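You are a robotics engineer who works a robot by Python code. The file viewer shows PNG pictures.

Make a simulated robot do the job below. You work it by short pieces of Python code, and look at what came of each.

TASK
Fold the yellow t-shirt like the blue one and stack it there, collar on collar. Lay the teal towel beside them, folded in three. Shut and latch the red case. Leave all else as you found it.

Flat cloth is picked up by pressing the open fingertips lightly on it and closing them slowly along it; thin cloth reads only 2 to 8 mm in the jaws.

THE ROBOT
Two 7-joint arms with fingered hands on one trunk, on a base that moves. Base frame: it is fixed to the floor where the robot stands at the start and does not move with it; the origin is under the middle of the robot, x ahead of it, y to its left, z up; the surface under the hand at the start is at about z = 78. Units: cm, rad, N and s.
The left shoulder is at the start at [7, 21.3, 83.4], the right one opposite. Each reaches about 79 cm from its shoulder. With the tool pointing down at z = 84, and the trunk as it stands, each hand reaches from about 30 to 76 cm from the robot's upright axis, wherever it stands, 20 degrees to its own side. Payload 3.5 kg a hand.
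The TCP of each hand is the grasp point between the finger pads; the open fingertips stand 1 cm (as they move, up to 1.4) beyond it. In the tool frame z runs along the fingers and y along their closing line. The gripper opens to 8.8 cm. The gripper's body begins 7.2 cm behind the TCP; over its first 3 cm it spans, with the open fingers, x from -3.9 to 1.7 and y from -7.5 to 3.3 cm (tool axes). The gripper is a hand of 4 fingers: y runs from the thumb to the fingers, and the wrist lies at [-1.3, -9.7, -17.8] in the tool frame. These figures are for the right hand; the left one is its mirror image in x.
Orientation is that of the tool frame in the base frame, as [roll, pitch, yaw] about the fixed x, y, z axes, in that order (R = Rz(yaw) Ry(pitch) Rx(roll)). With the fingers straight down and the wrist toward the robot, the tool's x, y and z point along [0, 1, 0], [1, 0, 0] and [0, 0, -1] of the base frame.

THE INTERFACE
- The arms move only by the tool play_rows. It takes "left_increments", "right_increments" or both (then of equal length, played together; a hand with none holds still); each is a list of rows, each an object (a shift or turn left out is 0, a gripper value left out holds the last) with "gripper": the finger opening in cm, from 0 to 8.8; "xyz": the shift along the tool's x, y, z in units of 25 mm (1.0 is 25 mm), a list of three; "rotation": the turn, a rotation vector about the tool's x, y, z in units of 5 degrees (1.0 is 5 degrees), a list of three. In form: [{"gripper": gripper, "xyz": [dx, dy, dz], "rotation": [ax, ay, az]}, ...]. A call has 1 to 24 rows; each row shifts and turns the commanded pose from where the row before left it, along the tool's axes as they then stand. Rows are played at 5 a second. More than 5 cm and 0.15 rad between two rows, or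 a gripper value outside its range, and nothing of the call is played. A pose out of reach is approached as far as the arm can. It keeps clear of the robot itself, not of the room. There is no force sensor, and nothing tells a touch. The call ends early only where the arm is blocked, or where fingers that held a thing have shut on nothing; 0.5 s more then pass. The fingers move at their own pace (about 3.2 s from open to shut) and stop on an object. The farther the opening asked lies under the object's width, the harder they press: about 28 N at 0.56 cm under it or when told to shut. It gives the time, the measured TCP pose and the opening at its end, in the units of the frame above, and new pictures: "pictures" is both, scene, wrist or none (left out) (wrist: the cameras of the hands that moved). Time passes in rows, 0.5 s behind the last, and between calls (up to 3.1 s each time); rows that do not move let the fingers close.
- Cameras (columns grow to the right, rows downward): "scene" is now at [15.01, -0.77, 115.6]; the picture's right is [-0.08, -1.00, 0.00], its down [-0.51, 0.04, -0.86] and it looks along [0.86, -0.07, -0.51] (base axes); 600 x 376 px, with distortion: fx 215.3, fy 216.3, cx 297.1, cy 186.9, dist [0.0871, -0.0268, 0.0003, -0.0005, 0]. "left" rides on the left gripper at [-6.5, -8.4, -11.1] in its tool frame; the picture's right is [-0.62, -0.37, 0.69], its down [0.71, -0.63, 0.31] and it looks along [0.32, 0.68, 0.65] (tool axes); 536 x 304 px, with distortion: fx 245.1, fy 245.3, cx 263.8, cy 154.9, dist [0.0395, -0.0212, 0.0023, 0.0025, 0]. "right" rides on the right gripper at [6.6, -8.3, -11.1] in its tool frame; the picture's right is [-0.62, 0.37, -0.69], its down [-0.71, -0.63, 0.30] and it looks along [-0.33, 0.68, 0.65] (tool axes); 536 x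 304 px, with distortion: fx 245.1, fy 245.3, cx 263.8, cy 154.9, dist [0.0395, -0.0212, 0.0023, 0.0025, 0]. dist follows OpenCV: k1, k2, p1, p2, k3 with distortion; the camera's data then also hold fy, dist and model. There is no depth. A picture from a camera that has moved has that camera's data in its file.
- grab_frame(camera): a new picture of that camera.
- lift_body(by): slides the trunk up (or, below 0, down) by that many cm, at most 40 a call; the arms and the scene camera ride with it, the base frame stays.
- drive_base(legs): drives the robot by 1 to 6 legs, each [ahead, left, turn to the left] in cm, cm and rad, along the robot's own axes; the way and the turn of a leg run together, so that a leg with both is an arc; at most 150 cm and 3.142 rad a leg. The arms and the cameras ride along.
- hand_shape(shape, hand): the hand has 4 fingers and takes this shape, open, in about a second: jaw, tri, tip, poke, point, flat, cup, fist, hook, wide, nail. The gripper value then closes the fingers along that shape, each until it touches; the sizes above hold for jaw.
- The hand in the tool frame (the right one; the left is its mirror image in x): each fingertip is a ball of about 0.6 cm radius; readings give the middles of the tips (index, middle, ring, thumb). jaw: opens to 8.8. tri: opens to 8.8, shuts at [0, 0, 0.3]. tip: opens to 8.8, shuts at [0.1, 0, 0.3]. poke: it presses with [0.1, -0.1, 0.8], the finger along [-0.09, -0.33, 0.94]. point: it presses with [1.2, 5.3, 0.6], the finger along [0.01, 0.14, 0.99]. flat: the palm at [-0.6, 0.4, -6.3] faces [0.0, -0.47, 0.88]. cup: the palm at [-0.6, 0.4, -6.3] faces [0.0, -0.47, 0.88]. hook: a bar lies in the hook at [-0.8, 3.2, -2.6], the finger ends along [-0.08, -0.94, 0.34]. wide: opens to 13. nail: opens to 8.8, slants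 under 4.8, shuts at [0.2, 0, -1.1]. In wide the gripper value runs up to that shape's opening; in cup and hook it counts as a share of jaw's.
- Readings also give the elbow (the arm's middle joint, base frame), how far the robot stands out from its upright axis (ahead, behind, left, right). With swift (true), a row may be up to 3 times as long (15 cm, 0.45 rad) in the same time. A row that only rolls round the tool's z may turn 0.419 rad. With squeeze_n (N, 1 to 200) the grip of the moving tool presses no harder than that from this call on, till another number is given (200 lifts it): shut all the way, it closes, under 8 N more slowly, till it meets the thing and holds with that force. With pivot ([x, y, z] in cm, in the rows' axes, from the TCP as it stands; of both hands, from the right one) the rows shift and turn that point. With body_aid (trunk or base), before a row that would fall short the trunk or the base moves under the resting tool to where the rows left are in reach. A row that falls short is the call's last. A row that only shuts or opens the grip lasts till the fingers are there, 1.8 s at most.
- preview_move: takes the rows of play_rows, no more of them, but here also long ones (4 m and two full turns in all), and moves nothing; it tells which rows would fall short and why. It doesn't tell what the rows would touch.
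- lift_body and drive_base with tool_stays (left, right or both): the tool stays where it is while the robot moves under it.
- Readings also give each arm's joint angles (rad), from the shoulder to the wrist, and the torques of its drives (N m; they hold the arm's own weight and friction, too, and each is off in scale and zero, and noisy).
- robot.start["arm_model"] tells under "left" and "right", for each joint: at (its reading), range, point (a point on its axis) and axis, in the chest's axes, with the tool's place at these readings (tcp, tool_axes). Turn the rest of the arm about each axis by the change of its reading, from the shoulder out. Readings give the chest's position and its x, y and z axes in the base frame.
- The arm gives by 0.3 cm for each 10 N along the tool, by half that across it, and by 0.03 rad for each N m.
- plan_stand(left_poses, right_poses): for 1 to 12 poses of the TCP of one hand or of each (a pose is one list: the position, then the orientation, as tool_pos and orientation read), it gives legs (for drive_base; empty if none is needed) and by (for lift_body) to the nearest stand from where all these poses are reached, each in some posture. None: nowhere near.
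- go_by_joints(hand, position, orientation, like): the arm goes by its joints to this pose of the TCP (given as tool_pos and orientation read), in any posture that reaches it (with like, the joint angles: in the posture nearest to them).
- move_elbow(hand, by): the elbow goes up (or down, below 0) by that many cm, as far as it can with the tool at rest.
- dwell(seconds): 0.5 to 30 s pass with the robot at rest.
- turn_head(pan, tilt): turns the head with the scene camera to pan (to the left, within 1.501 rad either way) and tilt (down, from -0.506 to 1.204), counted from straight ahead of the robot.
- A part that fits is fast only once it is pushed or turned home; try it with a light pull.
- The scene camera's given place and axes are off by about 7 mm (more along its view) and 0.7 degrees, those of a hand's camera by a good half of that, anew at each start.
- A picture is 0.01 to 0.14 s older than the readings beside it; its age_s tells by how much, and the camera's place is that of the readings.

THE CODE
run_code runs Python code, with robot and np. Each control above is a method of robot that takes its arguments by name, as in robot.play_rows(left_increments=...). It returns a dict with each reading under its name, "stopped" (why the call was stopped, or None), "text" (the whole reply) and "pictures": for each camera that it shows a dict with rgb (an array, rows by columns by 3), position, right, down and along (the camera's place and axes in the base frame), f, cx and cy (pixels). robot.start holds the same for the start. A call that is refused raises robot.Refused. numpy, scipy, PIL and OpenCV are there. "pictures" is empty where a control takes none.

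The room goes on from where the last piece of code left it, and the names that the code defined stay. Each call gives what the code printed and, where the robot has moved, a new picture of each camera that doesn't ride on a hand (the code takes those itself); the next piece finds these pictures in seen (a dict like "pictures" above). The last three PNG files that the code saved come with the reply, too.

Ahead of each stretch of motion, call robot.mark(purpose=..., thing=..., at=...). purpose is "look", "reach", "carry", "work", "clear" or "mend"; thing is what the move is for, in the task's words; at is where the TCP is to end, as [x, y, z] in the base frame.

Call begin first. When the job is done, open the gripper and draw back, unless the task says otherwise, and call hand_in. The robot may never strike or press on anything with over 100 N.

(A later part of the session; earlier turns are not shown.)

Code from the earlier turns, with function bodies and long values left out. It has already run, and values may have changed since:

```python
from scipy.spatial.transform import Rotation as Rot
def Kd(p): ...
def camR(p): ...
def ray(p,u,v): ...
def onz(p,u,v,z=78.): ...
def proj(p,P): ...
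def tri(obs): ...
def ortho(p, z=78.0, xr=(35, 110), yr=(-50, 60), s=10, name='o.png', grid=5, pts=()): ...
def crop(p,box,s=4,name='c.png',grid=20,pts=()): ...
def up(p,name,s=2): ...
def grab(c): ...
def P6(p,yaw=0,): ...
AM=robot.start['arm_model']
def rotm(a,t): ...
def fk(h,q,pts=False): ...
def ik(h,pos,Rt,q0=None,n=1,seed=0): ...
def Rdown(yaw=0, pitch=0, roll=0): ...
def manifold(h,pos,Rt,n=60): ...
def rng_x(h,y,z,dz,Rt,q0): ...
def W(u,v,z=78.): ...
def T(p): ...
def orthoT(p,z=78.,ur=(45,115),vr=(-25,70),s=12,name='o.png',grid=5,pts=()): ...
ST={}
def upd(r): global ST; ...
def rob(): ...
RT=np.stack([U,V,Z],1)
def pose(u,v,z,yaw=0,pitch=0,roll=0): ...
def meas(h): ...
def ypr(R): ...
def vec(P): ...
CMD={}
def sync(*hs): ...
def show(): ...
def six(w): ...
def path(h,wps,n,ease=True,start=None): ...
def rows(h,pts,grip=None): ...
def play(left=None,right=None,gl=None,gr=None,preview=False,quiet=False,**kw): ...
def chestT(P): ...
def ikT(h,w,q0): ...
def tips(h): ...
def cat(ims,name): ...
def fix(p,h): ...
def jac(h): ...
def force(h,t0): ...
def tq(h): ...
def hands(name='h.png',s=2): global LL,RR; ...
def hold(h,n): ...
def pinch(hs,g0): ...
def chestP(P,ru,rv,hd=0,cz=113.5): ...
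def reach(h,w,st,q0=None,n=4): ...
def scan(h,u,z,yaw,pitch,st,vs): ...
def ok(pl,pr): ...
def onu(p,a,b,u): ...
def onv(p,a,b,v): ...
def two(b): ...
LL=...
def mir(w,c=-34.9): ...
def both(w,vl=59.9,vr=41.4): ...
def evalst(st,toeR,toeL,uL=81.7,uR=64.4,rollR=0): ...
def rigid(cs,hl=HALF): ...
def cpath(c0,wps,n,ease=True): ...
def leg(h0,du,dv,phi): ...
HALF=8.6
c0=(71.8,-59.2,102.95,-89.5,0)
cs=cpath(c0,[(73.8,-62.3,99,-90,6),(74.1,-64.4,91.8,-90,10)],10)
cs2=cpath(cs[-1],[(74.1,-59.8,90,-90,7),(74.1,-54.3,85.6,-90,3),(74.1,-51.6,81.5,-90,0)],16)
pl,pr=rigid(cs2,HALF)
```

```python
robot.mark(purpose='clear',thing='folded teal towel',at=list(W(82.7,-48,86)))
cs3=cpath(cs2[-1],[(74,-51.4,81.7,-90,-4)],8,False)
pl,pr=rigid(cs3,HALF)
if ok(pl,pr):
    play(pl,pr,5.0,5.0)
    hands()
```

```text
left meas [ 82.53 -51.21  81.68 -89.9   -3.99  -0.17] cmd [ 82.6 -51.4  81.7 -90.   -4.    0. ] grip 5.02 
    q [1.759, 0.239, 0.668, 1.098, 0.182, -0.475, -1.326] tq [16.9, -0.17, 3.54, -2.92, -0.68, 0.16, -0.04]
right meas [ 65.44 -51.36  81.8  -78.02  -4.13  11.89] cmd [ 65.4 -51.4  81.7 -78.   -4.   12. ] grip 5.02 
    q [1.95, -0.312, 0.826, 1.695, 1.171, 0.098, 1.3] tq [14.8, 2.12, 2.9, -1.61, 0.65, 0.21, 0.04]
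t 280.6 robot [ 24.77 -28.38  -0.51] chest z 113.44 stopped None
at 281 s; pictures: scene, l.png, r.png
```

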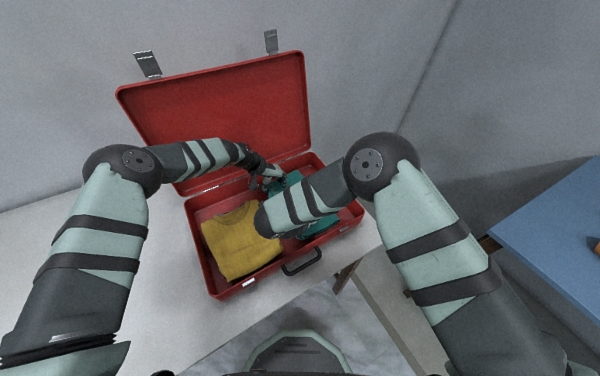

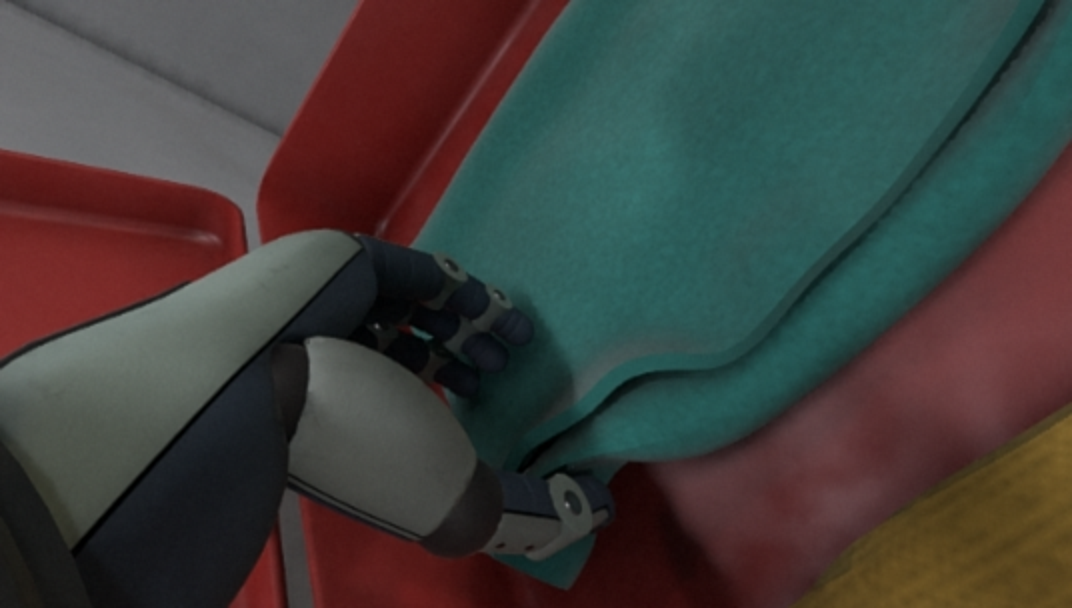

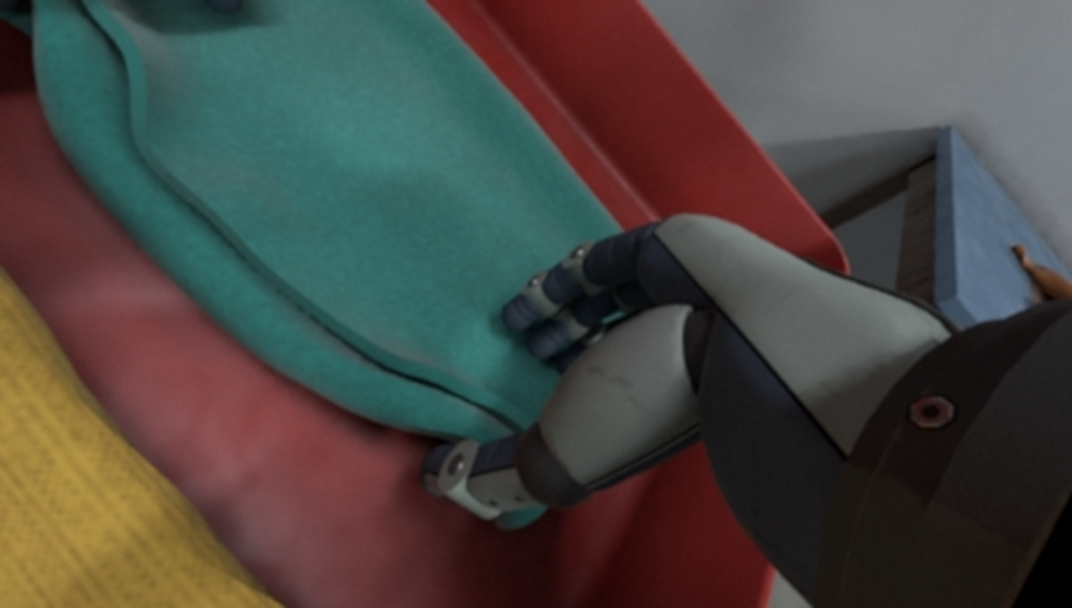

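```python
show()
print(CMD)
hands()
```

```text
left meas [ 82.53 -51.21  81.68 -89.9   -3.99  -0.17] cmd [ 82.6 -51.4  81.7 -90.   -4.    0. ] grip 5.02 
    q [1.759, 0.239, 0.668, 1.098, 0.182, -0.475, -1.326] tq [16.9, -0.17, 3.54, -2.92, -0.68, 0.16, -0.04]
right meas [ 65.44 -51.36  81.8  -78.02  -4.13  11.89] cmd [ 65.4 -51.4  81.7 -78.   -4.   12. ] grip 5.02 
    q [1.95, -0.312, 0.826, 1.695, 1.171, 0.098, 1.3] tq [14.8, 2.12, 2.9, -1.61, 0.65, 0.21, 0.04]
t 280.6 robot [ 24.77 -28.38  -0.51] chest z 113.44 stopped None
{'left': (array([ 65.11, -72.29,  81.7 ]), array([[ 0.96, -0.28,  0.02],
       [-0.28, -0.96,  0.07],
       [ 0.  , -0.07, -1.  ]])), 'right': (array([ 48.58, -67.52,  81.7 ]), array([[ 0.97, -0.07,  0.21],
       [-0.08, -1.  ,  0.05],
       [ 0.21, -0.07, -0.98]]))}
at 281 s; pictures: l.png, r.png
```

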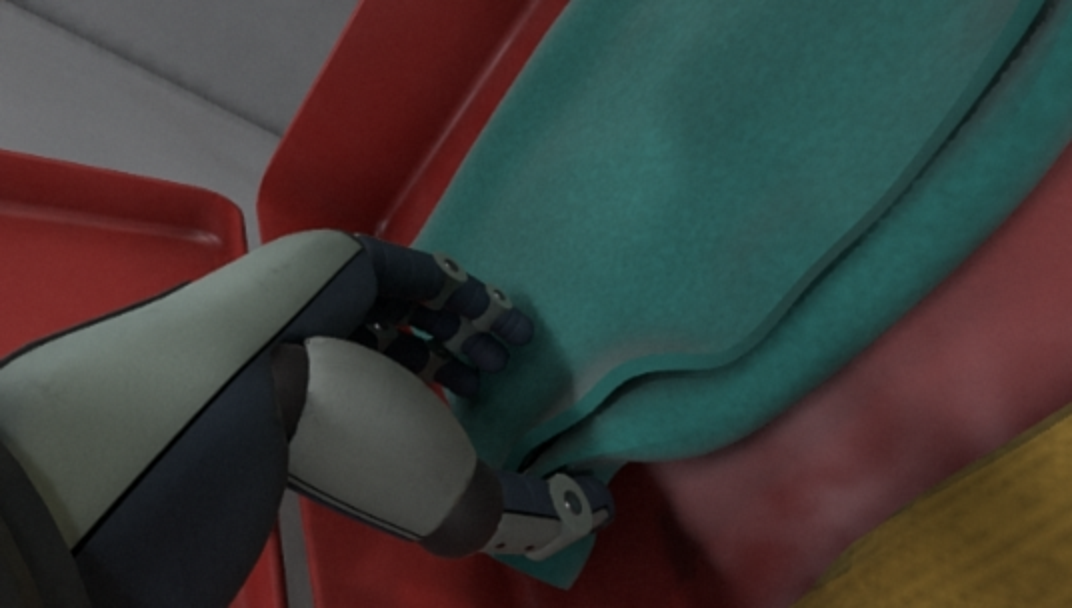

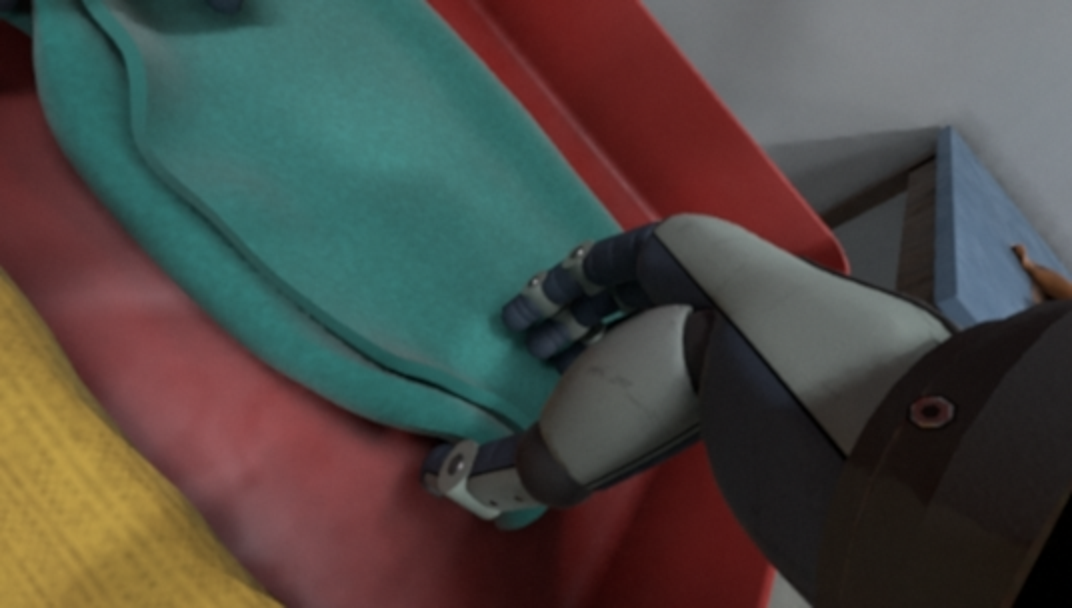

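```python
l0=vec(CMD['left']);r0=vec(CMD['right'])
pl=path('left',[(82.6,-50.3,82.0,-90,-5,0),(82.6,-49.8,83.6,-90,-6,0),(82.2,-49.4,92,-88,-6,0)],10)
pr=path('right',[(65.4,-50.3,82.0,-78,-6,12),(65.4,-49.8,83.6,-77,-7,12),(65.0,-50.4,92,-70,-6,10)],10)
# slower at first so the thumbs are out before the lift
pl=[six((82.6,-51.0,81.8,-90,-4.3,0)),six((82.6,-50.6,81.9,-90,-4.7,0)),six((82.6,-50.2,82.1,-90,-5,0))]
pr=[six((65.4,-51.0,81.8,-78,-4.7,12)),six((65.4,-50.6,81.9,-78,-5.4,12)),six((65.4,-50.2,82.1,-78,-6,12))]
pl+=path('left',[(82.6,-49.6,83.8,-90,-6,0),(82.0,-49.4,92,-88,-6,0)],8,start=pl[-1])
pr+=path('right',[(65.4,-49.6,83.8,-77,-7,12),(65.0,-50.4,92,-70,-6,10)],8,start=pr[-1])
print(ok(pl,pr))
```

```text
True
at 281 s; pictures: scene
```

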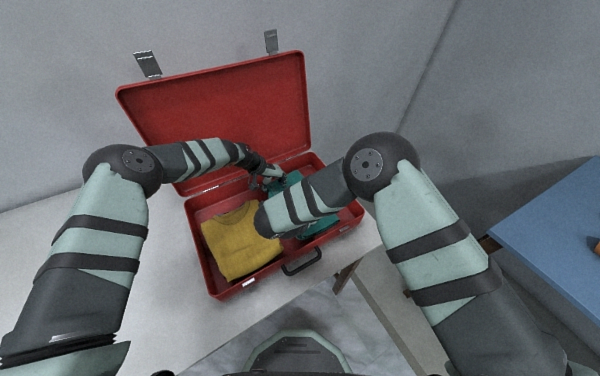

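```python
robot.mark(purpose='clear',thing='teal towel',at=[float(x) for x in W(82,-49.4,92)])
g=[6.0,6.8,7.2]+[7.2]*8
r=play(pl,pr,g,g)
hands()
```

```text
left meas [ 81.97 -49.13  92.03 -87.81  -5.82   0.12] cmd [ 82.  -49.4  92.  -88.   -6.    0. ] grip 7.12 
    q [2.053, 0.309, 0.654, 1.316, 0.286, -0.527, -1.234] tq [15.0, -0.59, 3.68, -3.74, -0.68, 0.13, -0.08]
right meas [ 64.98 -50.31  92.15 -70.24  -6.19   9.97] cmd [ 65.  -50.4  92.  -70.   -6.   10. ] grip 7.23 
    q [2.231, -0.168, 1.0, 1.848, 1.176, -0.07, 1.112] tq [13.15, 2.99, 3.04, -2.53, 0.56, 0.18, 0.09]
t 283.3 robot [ 24.77 -28.38  -0.51] chest z 113.44 stopped None
at 283 s; pictures: scene, l.png, r.png
```

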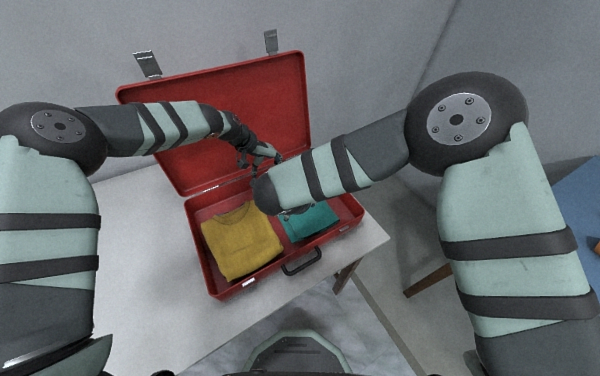

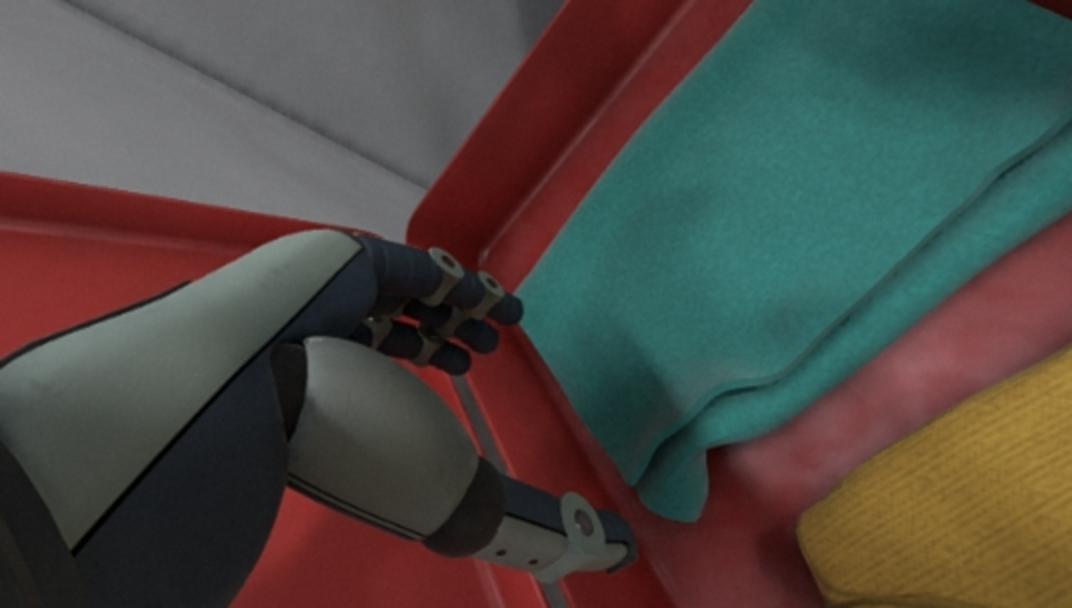

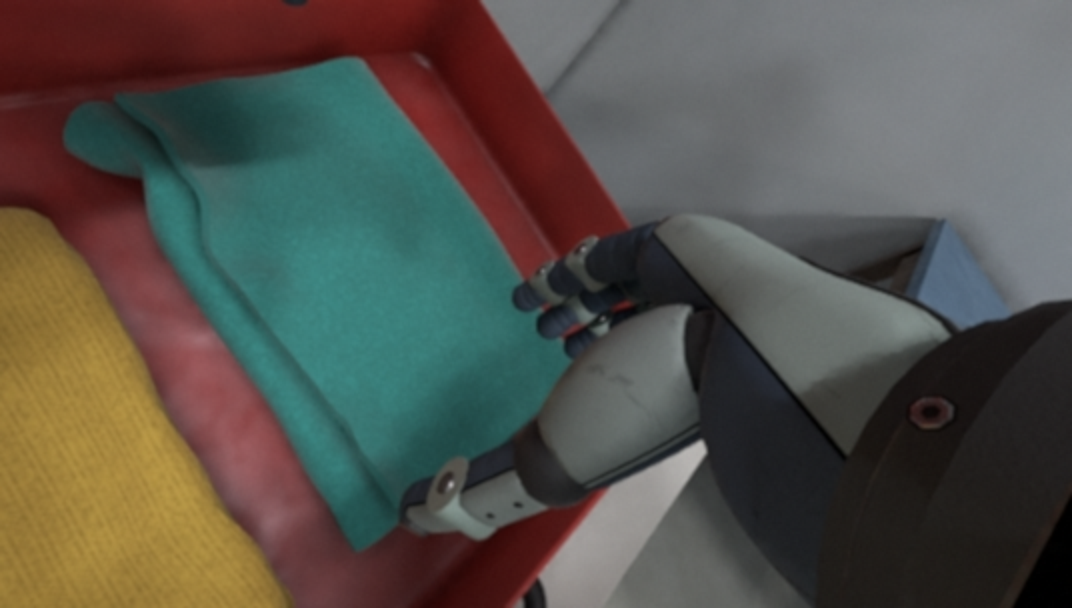

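```python
a=orthoT(LL,81,(56,92),(-72,-38),22,'a.png',2)
b=orthoT(RR,81,(56,92),(-72,-38),22,'b.png',2)
crop(LL,(290,150,440,290),7,'c.png')
```

```text
at 283 s; pictures: a.png, b.png, c.png
```

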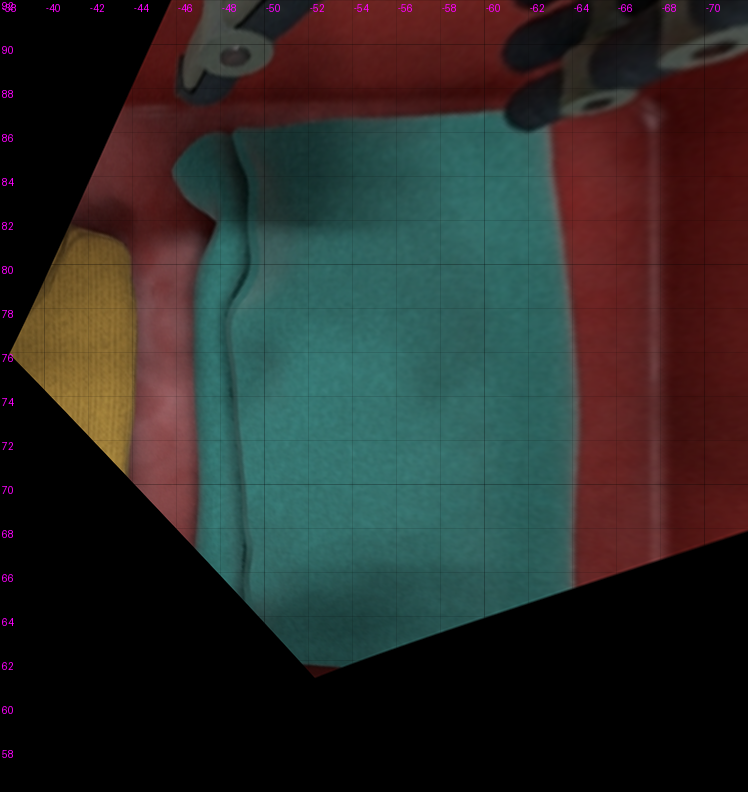

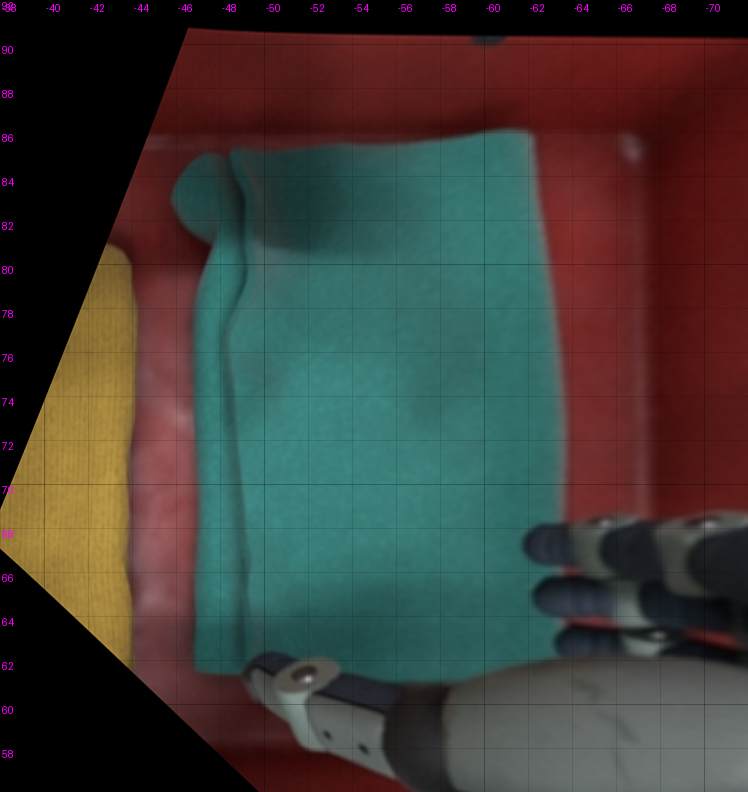

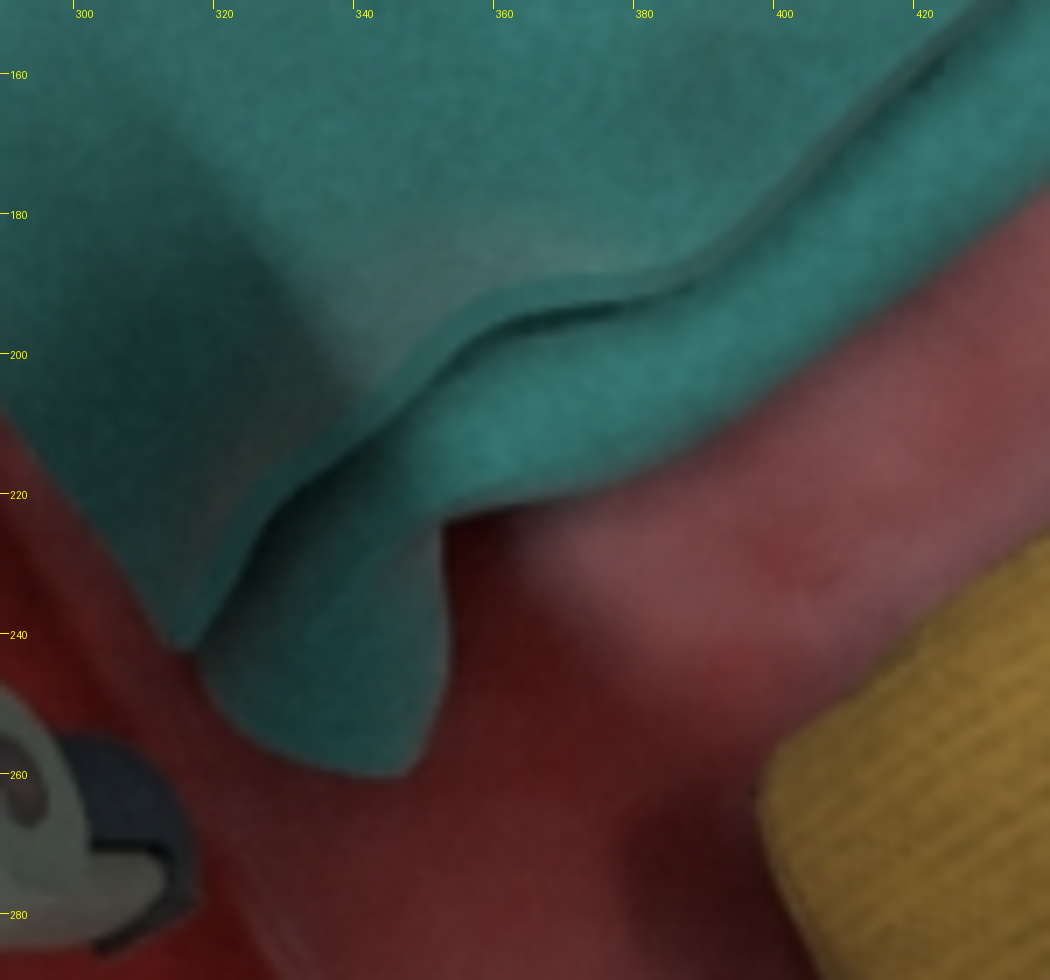

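```python
crop(RR,(20,20,200,150),6,'c.png')
for nm,a,b in [('top corner',(315,242),(57,48)),('tip',(347,260),(33,66)),('notch',(353,224),(71,89)),('far right',(259,148),(180,30))]:
    X,e=tri([(LL,*a),(RR,*b)]);print(nm,T(X).round(2),e)
```

```text
top corner [ 87.38 -49.39  78.15] [array([0.8, 0.9]), array([ 1.2, -0.5])]
tip [ 85.09 -46.31  78.98] [array([-0.9, -1.2]), array([-1.6,  0.4])]
notch [ 82.81 -48.53  77.78] [array([1.2, 1.1]), array([ 1.5, -0.7])]
far right [ 86.05 -62.44  80.72] [array([0.9, 0.5]), array([ 0.7, -0.8])]
at 283 s; pictures: c.png
```

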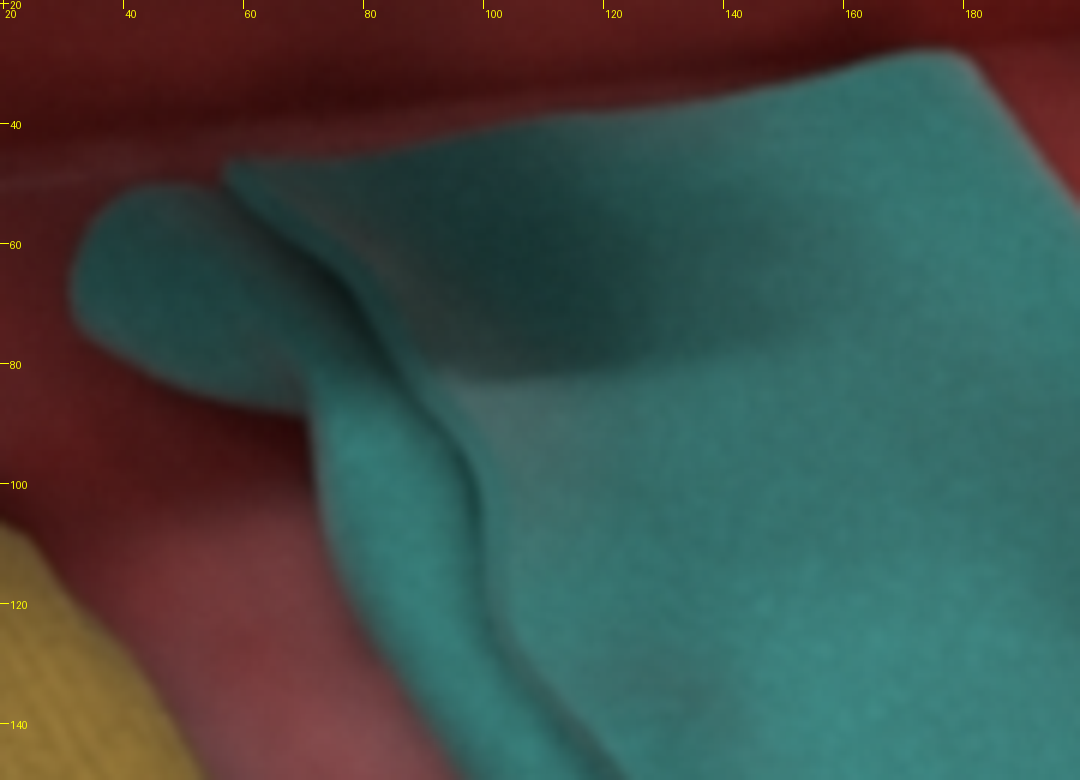

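```python
print(np.array(AM['left']['range']).round(2).tolist());print(np.array(AM['right']['range']).round(2).tolist())
print({k:v for k,v in ST.items() if k not in('pictures','text')})
S=grab('scene')
crop(S,(110,20,320,110),5,'c.png')
```

```text
[[-1.15, 2.97], [-0.4, 2.57], [-2.57, 2.57], [0.03, 2.51], [-1.47, 1.47], [-2.01, 2.01], [-3.0, 3.0]]
[[-1.15, 2.97], [-0.4, 2.57], [-2.57, 2.57], [0.03, 2.51], [-1.47, 1.47], [-2.01, 2.01], [-3.0, 3.0]]
{'stopped': None, 't': 283.3, 'left_tool_pos': [65.13, -69.93, 92.03], 'left_orientation': [-3.04, -0.002, -0.243], 'left_grip_width': 7.12, 'left_shape': 'jaw', 'left_fingertips': [[-0.47, 4.16, 0.36], [0.95, 4.09, 0.32], [2.3, 4.23, 0.11], [0.0, -4.22, 0.28]], 'left_joint angles': [2.053, 0.309, 0.654, 1.316, 0.286, -0.527, -1.234], 'left_joint torques': [15.0, -0.59, 3.68, -3.74, -0.68, 0.13, -0.08], 'left_elbow': [59.61, -37.88, 124.7], 'right_tool_pos': [48.48, -66.36, 92.15], 'right_orientation': [-3.032, -0.173, 0.045], 'right_grip_width': 7.23, 'right_shape': 'jaw', 'right_fingertips': [[0.46, 4.2, 0.35], [-1.02, 4.27, 0.26], [-2.28, 4.22, 0.06], [0.03, -4.37, 0.28]], 'right_joint angles': [2.231, -0.168, 1.0, 1.848, 1.176, -0.07, 1.112], 'right_joint torques': [13.15, 2.99, 3.04, -2.53, 0.56, 0.18, 0.09], 'right_elbow': [27.3, -65.71, 129.81], "left joints allow a turn about the tool's z of": [0.873, -1.745], "right joints allow a turn about the tool's z of": [0.873, -4.363], 'trunk travel left (down, up)': [-69.7, 14.3], 'robot x, y, heading': [15.93, -34.14, -0.794], 'stands out': [66.0, 26.0, 36.0, 27.0], 'chest position': [16.17, -34.27, 113.44], 'chest axes': [[0.7009, -0.7132, -0.0036], [0.7132, 0.7009, -0.0009], [0.0031, -0.0019, 1.0]], 'head pan, tilt': [-0.002, 0.901]}
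at 283 s; pictures: c.png
```

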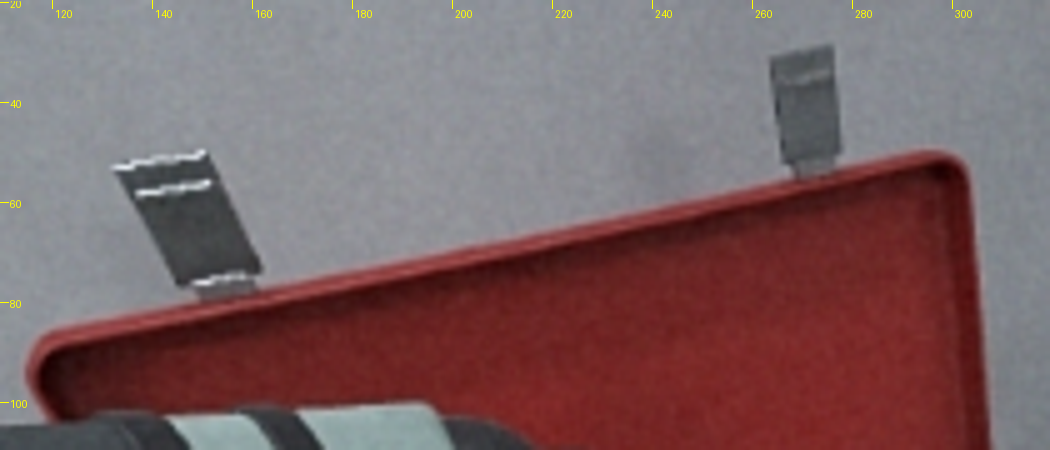

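```python
HG=np.array([89.,85.5])
def lid(th,r,n):
    t=np.radians(th);return HG+r*np.array([-np.cos(t),np.sin(t)])+n*np.array([np.sin(t),np.cos(t)])
def seq(h,ws,st,q0):
    out=[];q=q0
    for w in ws:
        q,e,m=reach(h,w,st,q,1);out.append((round(e,1),round(m,2)))
    return out,q
q0=np.array([1.3,0.4,0.4,1.2,0,-0.3,0])
for cz in(113.5,126):
  for ru in(16,20,24):
    st=(ru,-47,0,cz)
    for p0 in (20,35):
        ws=[(lid(th,30,1.5)[0],-40,lid(th,30,1.5)[1],0,p,0) for th,p in[(107,p0),(90,p0+5),(60,45),(30,50),(5,55)]]
        o,q=seq('left',ws,st,q0);print(cz,ru,p0,'lid',o)
    o,q=seq('left',[(64,-40,89,0,25,0),(52.5,-32.3,88,0,20,0),(55.3,-32.3,82.5,0,45,0)],st,q);print('    latch',o,q.round(2))
```

```text
113.5 16 20 lid [(np.float64(4.1), np.float64(0.16)), (np.float64(1.6), np.float64(0.03)), (np.float64(19.3), np.float64(0.03)), (np.float64(32.0), np.float64(0.03)), (np.float64(20.0), np.float64(0.03))]
113.5 16 35 lid [(np.float64(0.9), np.float64(0.15)), (np.float64(5.9), np.float64(0.03)), (np.float64(0.0), np.float64(0.36)), (np.float64(4.2), np.float64(0.03)), (np.float64(12.7), np.float64(0.03))]
    latch [(np.float64(0.0), np.float64(0.13)), (np.float64(5.0), np.float64(0.03)), (np.float64(12.3), np.float64(0.03))] [ 1.84 -0.37  0.22  2.2   1.44  1.17  1.49]
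113.5 20 20 lid [(np.float64(0.7), np.float64(0.16)), (np.float64(4.4), np.float64(0.03)), (np.float64(21.9), np.float64(0.03)), (np.float64(34.6), np.float64(0.03)), (np.float64(21.7), np.float64(0.03))]
113.5 20 35 lid [(np.float64(0.0), np.float64(0.32)), (np.float64(0.0), np.float64(0.49)), (np.float64(0.0), np.float64(0.35)), (np.float64(6.0), np.float64(0.03)), (np.float64(15.1), np.float64(0.03))]
    latch [(np.float64(0.6), np.float64(0.03)), (np.float64(8.3), np.float64(0.03)), (np.float64(14.8), np.float64(0.03))] [ 1.89 -0.37  0.27  2.31  1.44  1.15  1.5 ]
113.5 24 20 lid [(np.float64(0.0), np.float64(0.3)), (np.float64(0.0), np.float64(0.51)), (np.float64(0.0), np.float64(0.2)), (np.float64(8.3), np.float64(0.03)), (np.float64(17.3), np.float64(0.03))]
113.5 24 35 lid [(np.float64(0.0), np.float64(0.45)), (np.float64(0.0), np.float64(0.54)), (np.float64(0.0), np.float64(0.21)), (np.float64(8.3), np.float64(0.03)), (np.float64(17.3), np.float64(0.03))]
    latch [(np.float64(2.9), np.float64(0.03)), (np.float64(11.4), np.float64(0.03)), (np.float64(17.4), np.float64(0.03))] [ 1.94 -0.37  0.34  2.42  1.44  1.11  1.5 ]
126 16 20 lid [(np.float64(2.9), np.float64(0.16)), (np.float64(4.2), np.float64(0.03)), (np.float64(0.0), np.float64(0.17)), (np.float64(8.0), np.float64(0.03)), (np.float64(3.2), np.float64(0.03))]
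126 16 35 lid [(np.float64(0.3), np.float64(0.12)), (np.float64(7.6), np.float64(0.03)), (np.float64(0.0), np.float64(0.19)), (np.float64(8.0), np.float64(0.03)), (np.float64(3.2), np.float64(0.03))]
    latch [(np.float64(0.0), np.float64(0.55)), (np.float64(0.0), np.float64(0.2)), (np.float64(1.2), np.float64(0.03))] [ 1.26 -0.03  0.15  1.83  0.    1.98 -0.15]
126 20 20 lid [(np.float64(0.0), np.float64(0.19)), (np.float64(0.0), np.float64(0.41)), (np.float64(0.0), np.float64(0.08)), (np.float64(10.5), np.float64(0.03)), (np.float64(5.9), np.float64(0.03))]
126 20 35 lid [(np.float64(0.0), np.float64(0.32)), (np.float64(0.0), np.float64(0.44)), (np.float64(0.0), np.float64(0.08)), (np.float64(10.5), np.float64(0.03)), (np.float64(5.9), np.float64(0.03))]
    latch [(np.float64(0.0), np.float64(0.43)), (np.float64(0.0), np.float64(0.13)), (np.float64(3.9), np.float64(0.03))] [ 1.24 -0.03  0.14  1.88  0.    1.98 -0.14]
126 24 20 lid [(np.float64(0.0), np.float64(0.33)), (np.float64(0.0), np.float64(0.44)), (np.float64(1.3), np.float64(0.03)), (np.float64(12.9), np.float64(0.03)), (np.float64(8.7), np.float64(0.03))]
126 24 35 lid [(np.float64(0.0), np.float64(0.45)), (np.float64(0.0), np.float64(0.56)), (np.float64(1.3), np.float64(0.03)), (np.float64(12.9), np.float64(0.03)), (np.float64(8.7), np.float64(0.03))]
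    latch [(np.float64(0.0), np.float64(0.29)), (np.float64(0.2), np.float64(0.03)), (np.float64(6.5), np.float64(0.03))] [ 1.22 -0.03  0.14  1.91  0.    1.98 -0.14]
at 283 s; pictures: none, as the robot has not moved
```

```python
def Rtab(w): return RT.T@pose(*six(w))[1]
def tow(p,Rt):  # table-frame position and rotation -> six-tuple
    return vec((W(*p),RT@Rt))
def lidR(th,dl,psi):
    # hand aligned with the lid (pitch 90-th), turned psi about the lid's normal, then pitched dl about the hinge direction
    R0=Rtab((0,0,0,0,0,0))
    A=Rot.from_euler('y',-np.radians(90-th+dl)).as_matrix()@Rot.from_euler('x',np.radians(psi)).as_matrix()@R0
    return A
print(lidR(90,0,30).round(2), lidR(0,-30,30).round(2))
import itertools
def best(h,ws,st,q0):
    out=[];q=q0
    for w in ws:
        q,e,m=reach(h,w,st,q,1)
        if e>0.05:
            q2,e2,m2=reach(h,w,st,np.array([1.5,0.6,0.7,1.4,0,0.3,0]),1)
            if e2<e: q,e,m=q2,e2,m2
        out.append(float(round(m,2)) if e<0.1 else -float(round(e,1)))
    return out,q
for cz in(113.5,126):
  for ru in(18,22):
    for psi in(-20,-35,-50):
        st=(ru,-47,0,cz)
        ws=[tow((lid(th,30,1.5)[0],-41,lid(th,30,1.5)[1]),lidR(th,dl,psi)) for th,dl in[(107,40),(90,25),(60,0),(30,-20),(5,-35)]]
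        o,q=best('left',ws,st,q0)
        o2,q=best('left',[(64,-40,89,psi,25,0),(52.5,-32.3,88,psi,30,0),(55.3,-32.3,82.5,psi,45,0)],st,q);print(cz,ru,psi,o,o2,q.round(2))
```

```text
[[ 0.    1.    0.  ]
 [ 0.87  0.    0.5 ]
 [ 0.5   0.   -0.87]] [[-0.43  0.5   0.75]
 [ 0.87  0.    0.5 ]
 [ 0.25  0.87 -0.43]]
113.5 18 -20 [-1.2, 0.67, 0.48, -1.4, -1.5] [0.14, -5.1, 0.03] [ 0.7   0.98  0.95  2.31 -1.44  0.27 -2.73]
113.5 18 -35 [-1.3, 0.77, 0.47, -0.4, 0.03] [0.22, -3.1, 0.03] [ 1.27  0.91  0.31  2.22 -1.44  0.16 -2.39]
113.5 18 -50 [-2.0, 0.89, 0.52, 0.11, 0.19] [0.32, -0.3, 0.03] [ 1.52  0.77  0.01  2.09 -1.44 -0.   -2.13]
113.5 22 -20 [0.45, 0.54, 0.23, -4.9, -4.0] [0.04, -6.9, 0.03] [ 0.47  1.02  1.06  2.38 -1.44  0.13 -2.86]
113.5 22 -35 [0.56, 0.59, 0.3, -4.0, 0.03] [0.08, -5.1, 0.03] [ 1.11  1.    0.37  2.31 -1.44  0.06 -2.55]
113.5 22 -50 [0.62, 0.75, 0.35, -1.4, 0.03] [0.18, -2.6, 0.03] [ 1.45  0.85  0.    2.19 -1.44 -0.08 -2.29]
126 18 -20 [-0.2, 0.47, 0.44, 0.19, -1.7] [0.03, 0.03, 0.03] [ 0.51  0.76  1.02  1.71 -1.44  0.2  -2.39]
126 18 -35 [-0.8, 0.82, 0.48, 0.15, 0.03] [0.52, 0.32, 0.14] [ 0.73  0.82  0.78  1.66 -1.33  0.05 -2.2 ]
126 18 -50 [-2.1, 0.95, 0.57, 0.4, 0.21] [0.61, 0.39, 0.39] [ 0.8   0.9   0.85  1.6  -1.08 -0.24 -2.1 ]
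126 22 -20 [0.46, 0.6, 0.28, 0.08, -4.4] [0.08, 0.03, 0.03] [ 0.33  0.8   1.14  1.77 -1.44  0.09 -2.49]
126 22 -35 [0.58, 0.76, 0.32, 0.03, 0.03] [0.41, 0.25, 0.09] [ 0.63  0.85  0.8   1.73 -1.38 -0.   -2.3 ]
126 22 -50 [0.57, 0.89, 0.42, 0.05, 0.03] [0.49, 0.32, 0.19] [ 0.83  0.86  0.62  1.65 -1.27 -0.18 -2.15]
at 283 s; pictures: none, as the robot has not moved
```

```python
robot.mark(purpose='reach',thing='red case lid',at=[float(x) for x in W(99,-41,114)])
upd(robot.lift_body(by=12.0));sync()
R0=rob()
r=upd(robot.drive_base(legs=[leg(R0[2],20.0-R0[0],-47-R0[1],-R0[2])]));sync();show()
S=grab('scene');up(S,'s.png',2)
hands()
```

```text
left meas [ 80.11 -37.27 104.02 -58.93  -5.94   0.12] cmd [ 80.11 -37.27 104.02 -58.93  -5.94   0.12] grip 7.12 
    q [2.044, 0.318, 0.686, 1.312, 0.321, -0.525, -1.258] tq [15.68, 0.0, 3.85, -3.27, -0.68, 0.16, -0.1]
right meas [ 65.76 -46.51 104.1  -41.4   -6.18  10.09] cmd [ 65.76 -46.51 104.1  -41.4   -6.18  10.09] grip 7.23 
    q [2.224, -0.164, 1.007, 1.848, 1.187, -0.066, 1.11] tq [14.02, 2.73, 3.26, -2.34, 0.53, 0.19, 0.04]
t 287.7 robot [ 19.81 -46.69  -0.01] chest z 125.41 stopped None
at 288 s; pictures: scene, s.png, l.png, r.png
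```

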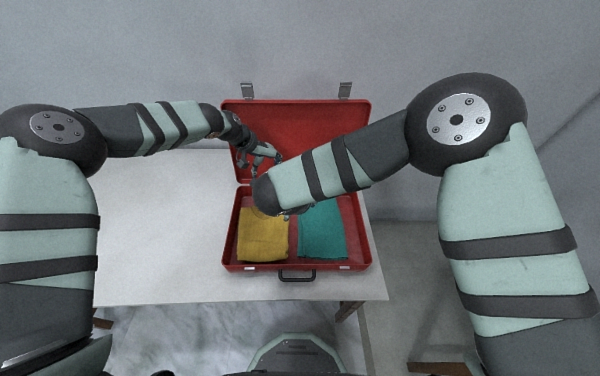

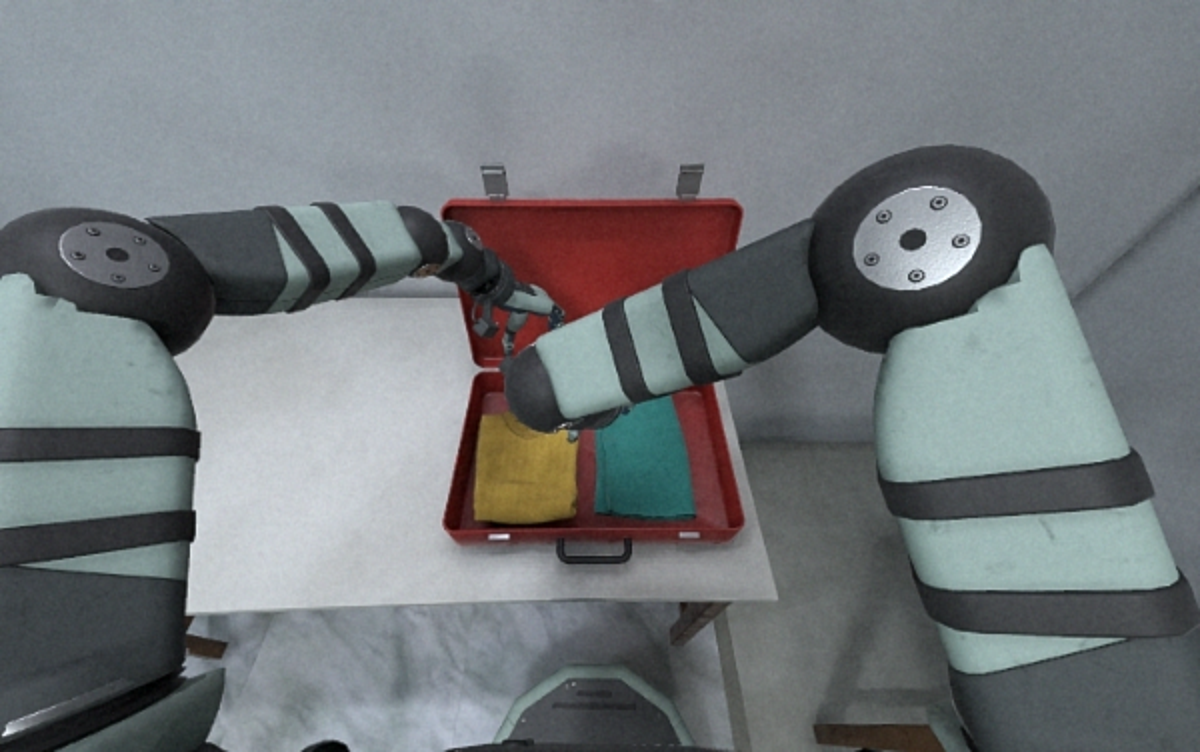

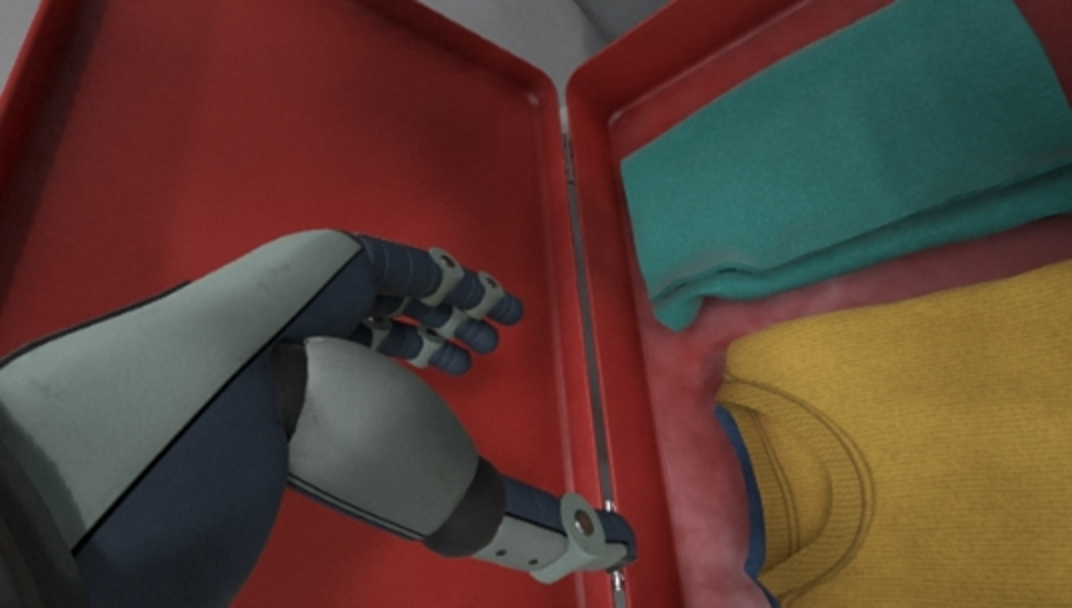

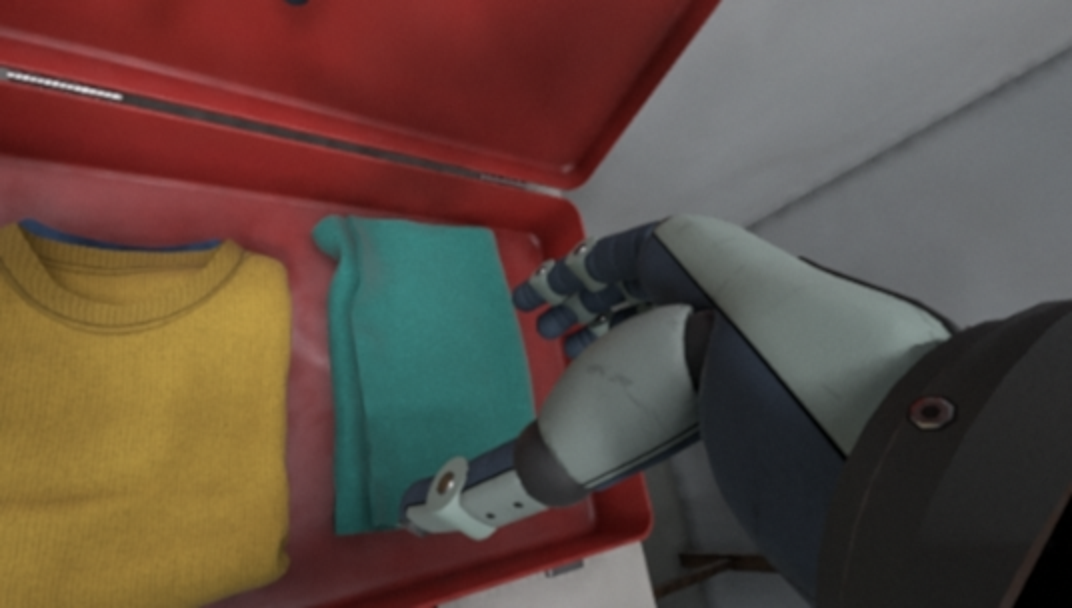

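```python
print(T(S['position']))
pts=[W(*[lid(107.5,32,n)[0],v,lid(107.5,32,n)[1]]) for n in(0,3) for v in(-25,-47,-69)]
crop(S,(210,70,385,125),6,'a.png',pts=pts)
crop(S,(210,245,385,295),6,'b.png',pts=[W(56,-32.2,83.6),W(56,-61.7,83.6),W(57,-47,85)])
crop(RR,(200,230,400,304),5,'c.png')
# hinge by triangulation of the right hinge's end
crop(LL,(240,10,340,110),6,'d.png')
```

```text
[ 33.42 -46.82 154.23]
at 288 s; pictures: b.png, c.png, d.png
```

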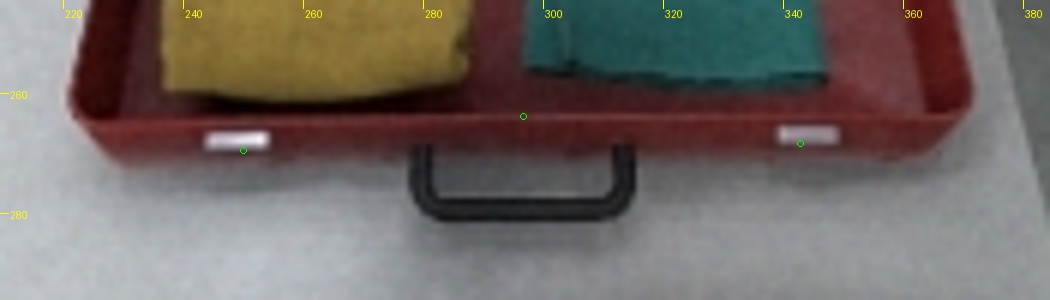

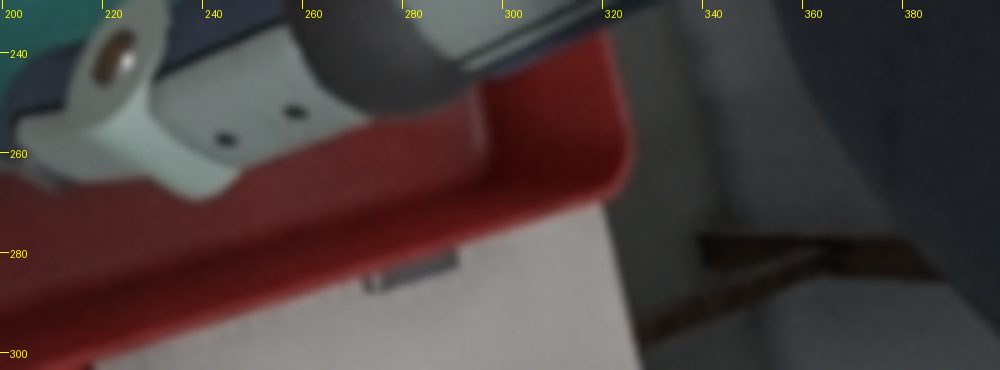

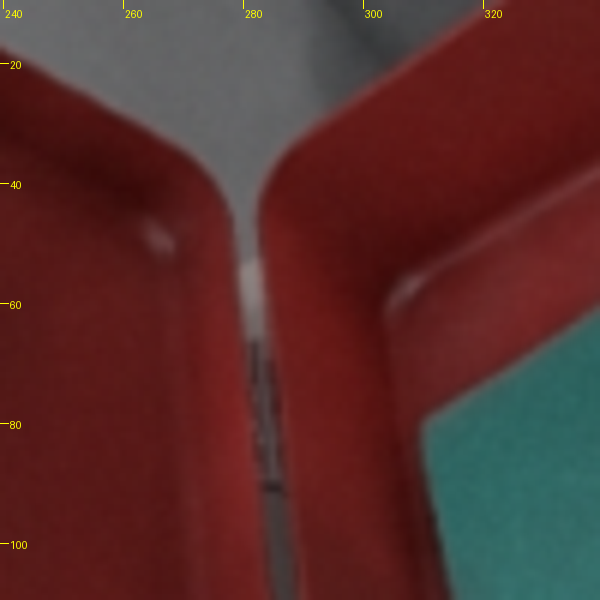

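```python
crop(S,(210,70,385,125),6,'a.png',pts=pts)
crop(RR,(220,50,320,130),8,'c.png')
X,e=tri([(LL,285,90.5),(RR,240,88)]);print('hinge end',T(X).round(2),e)
X,e=tri([(LL,283,66),(RR,264,93)]);print('hinge end2',T(X).round(2),e)
X,e=tri([(LL,266,49),(RR,284,84)]);print('lid inner corner',T(X).round(2),e)
```

```text
hinge end [ 90.46 -60.56  83.89] [array([2.4, 1.2]), array([ 1.7, -2. ])]
hinge end2 [ 90.36 -65.9   84.01] [array([2., 1.]), array([ 1.4, -1.6])]
lid inner corner [ 92.92 -70.73  85.29] [array([2.5, 1.2]), array([ 1.6, -2. ])]
at 288 s; pictures: a.png, c.png
```

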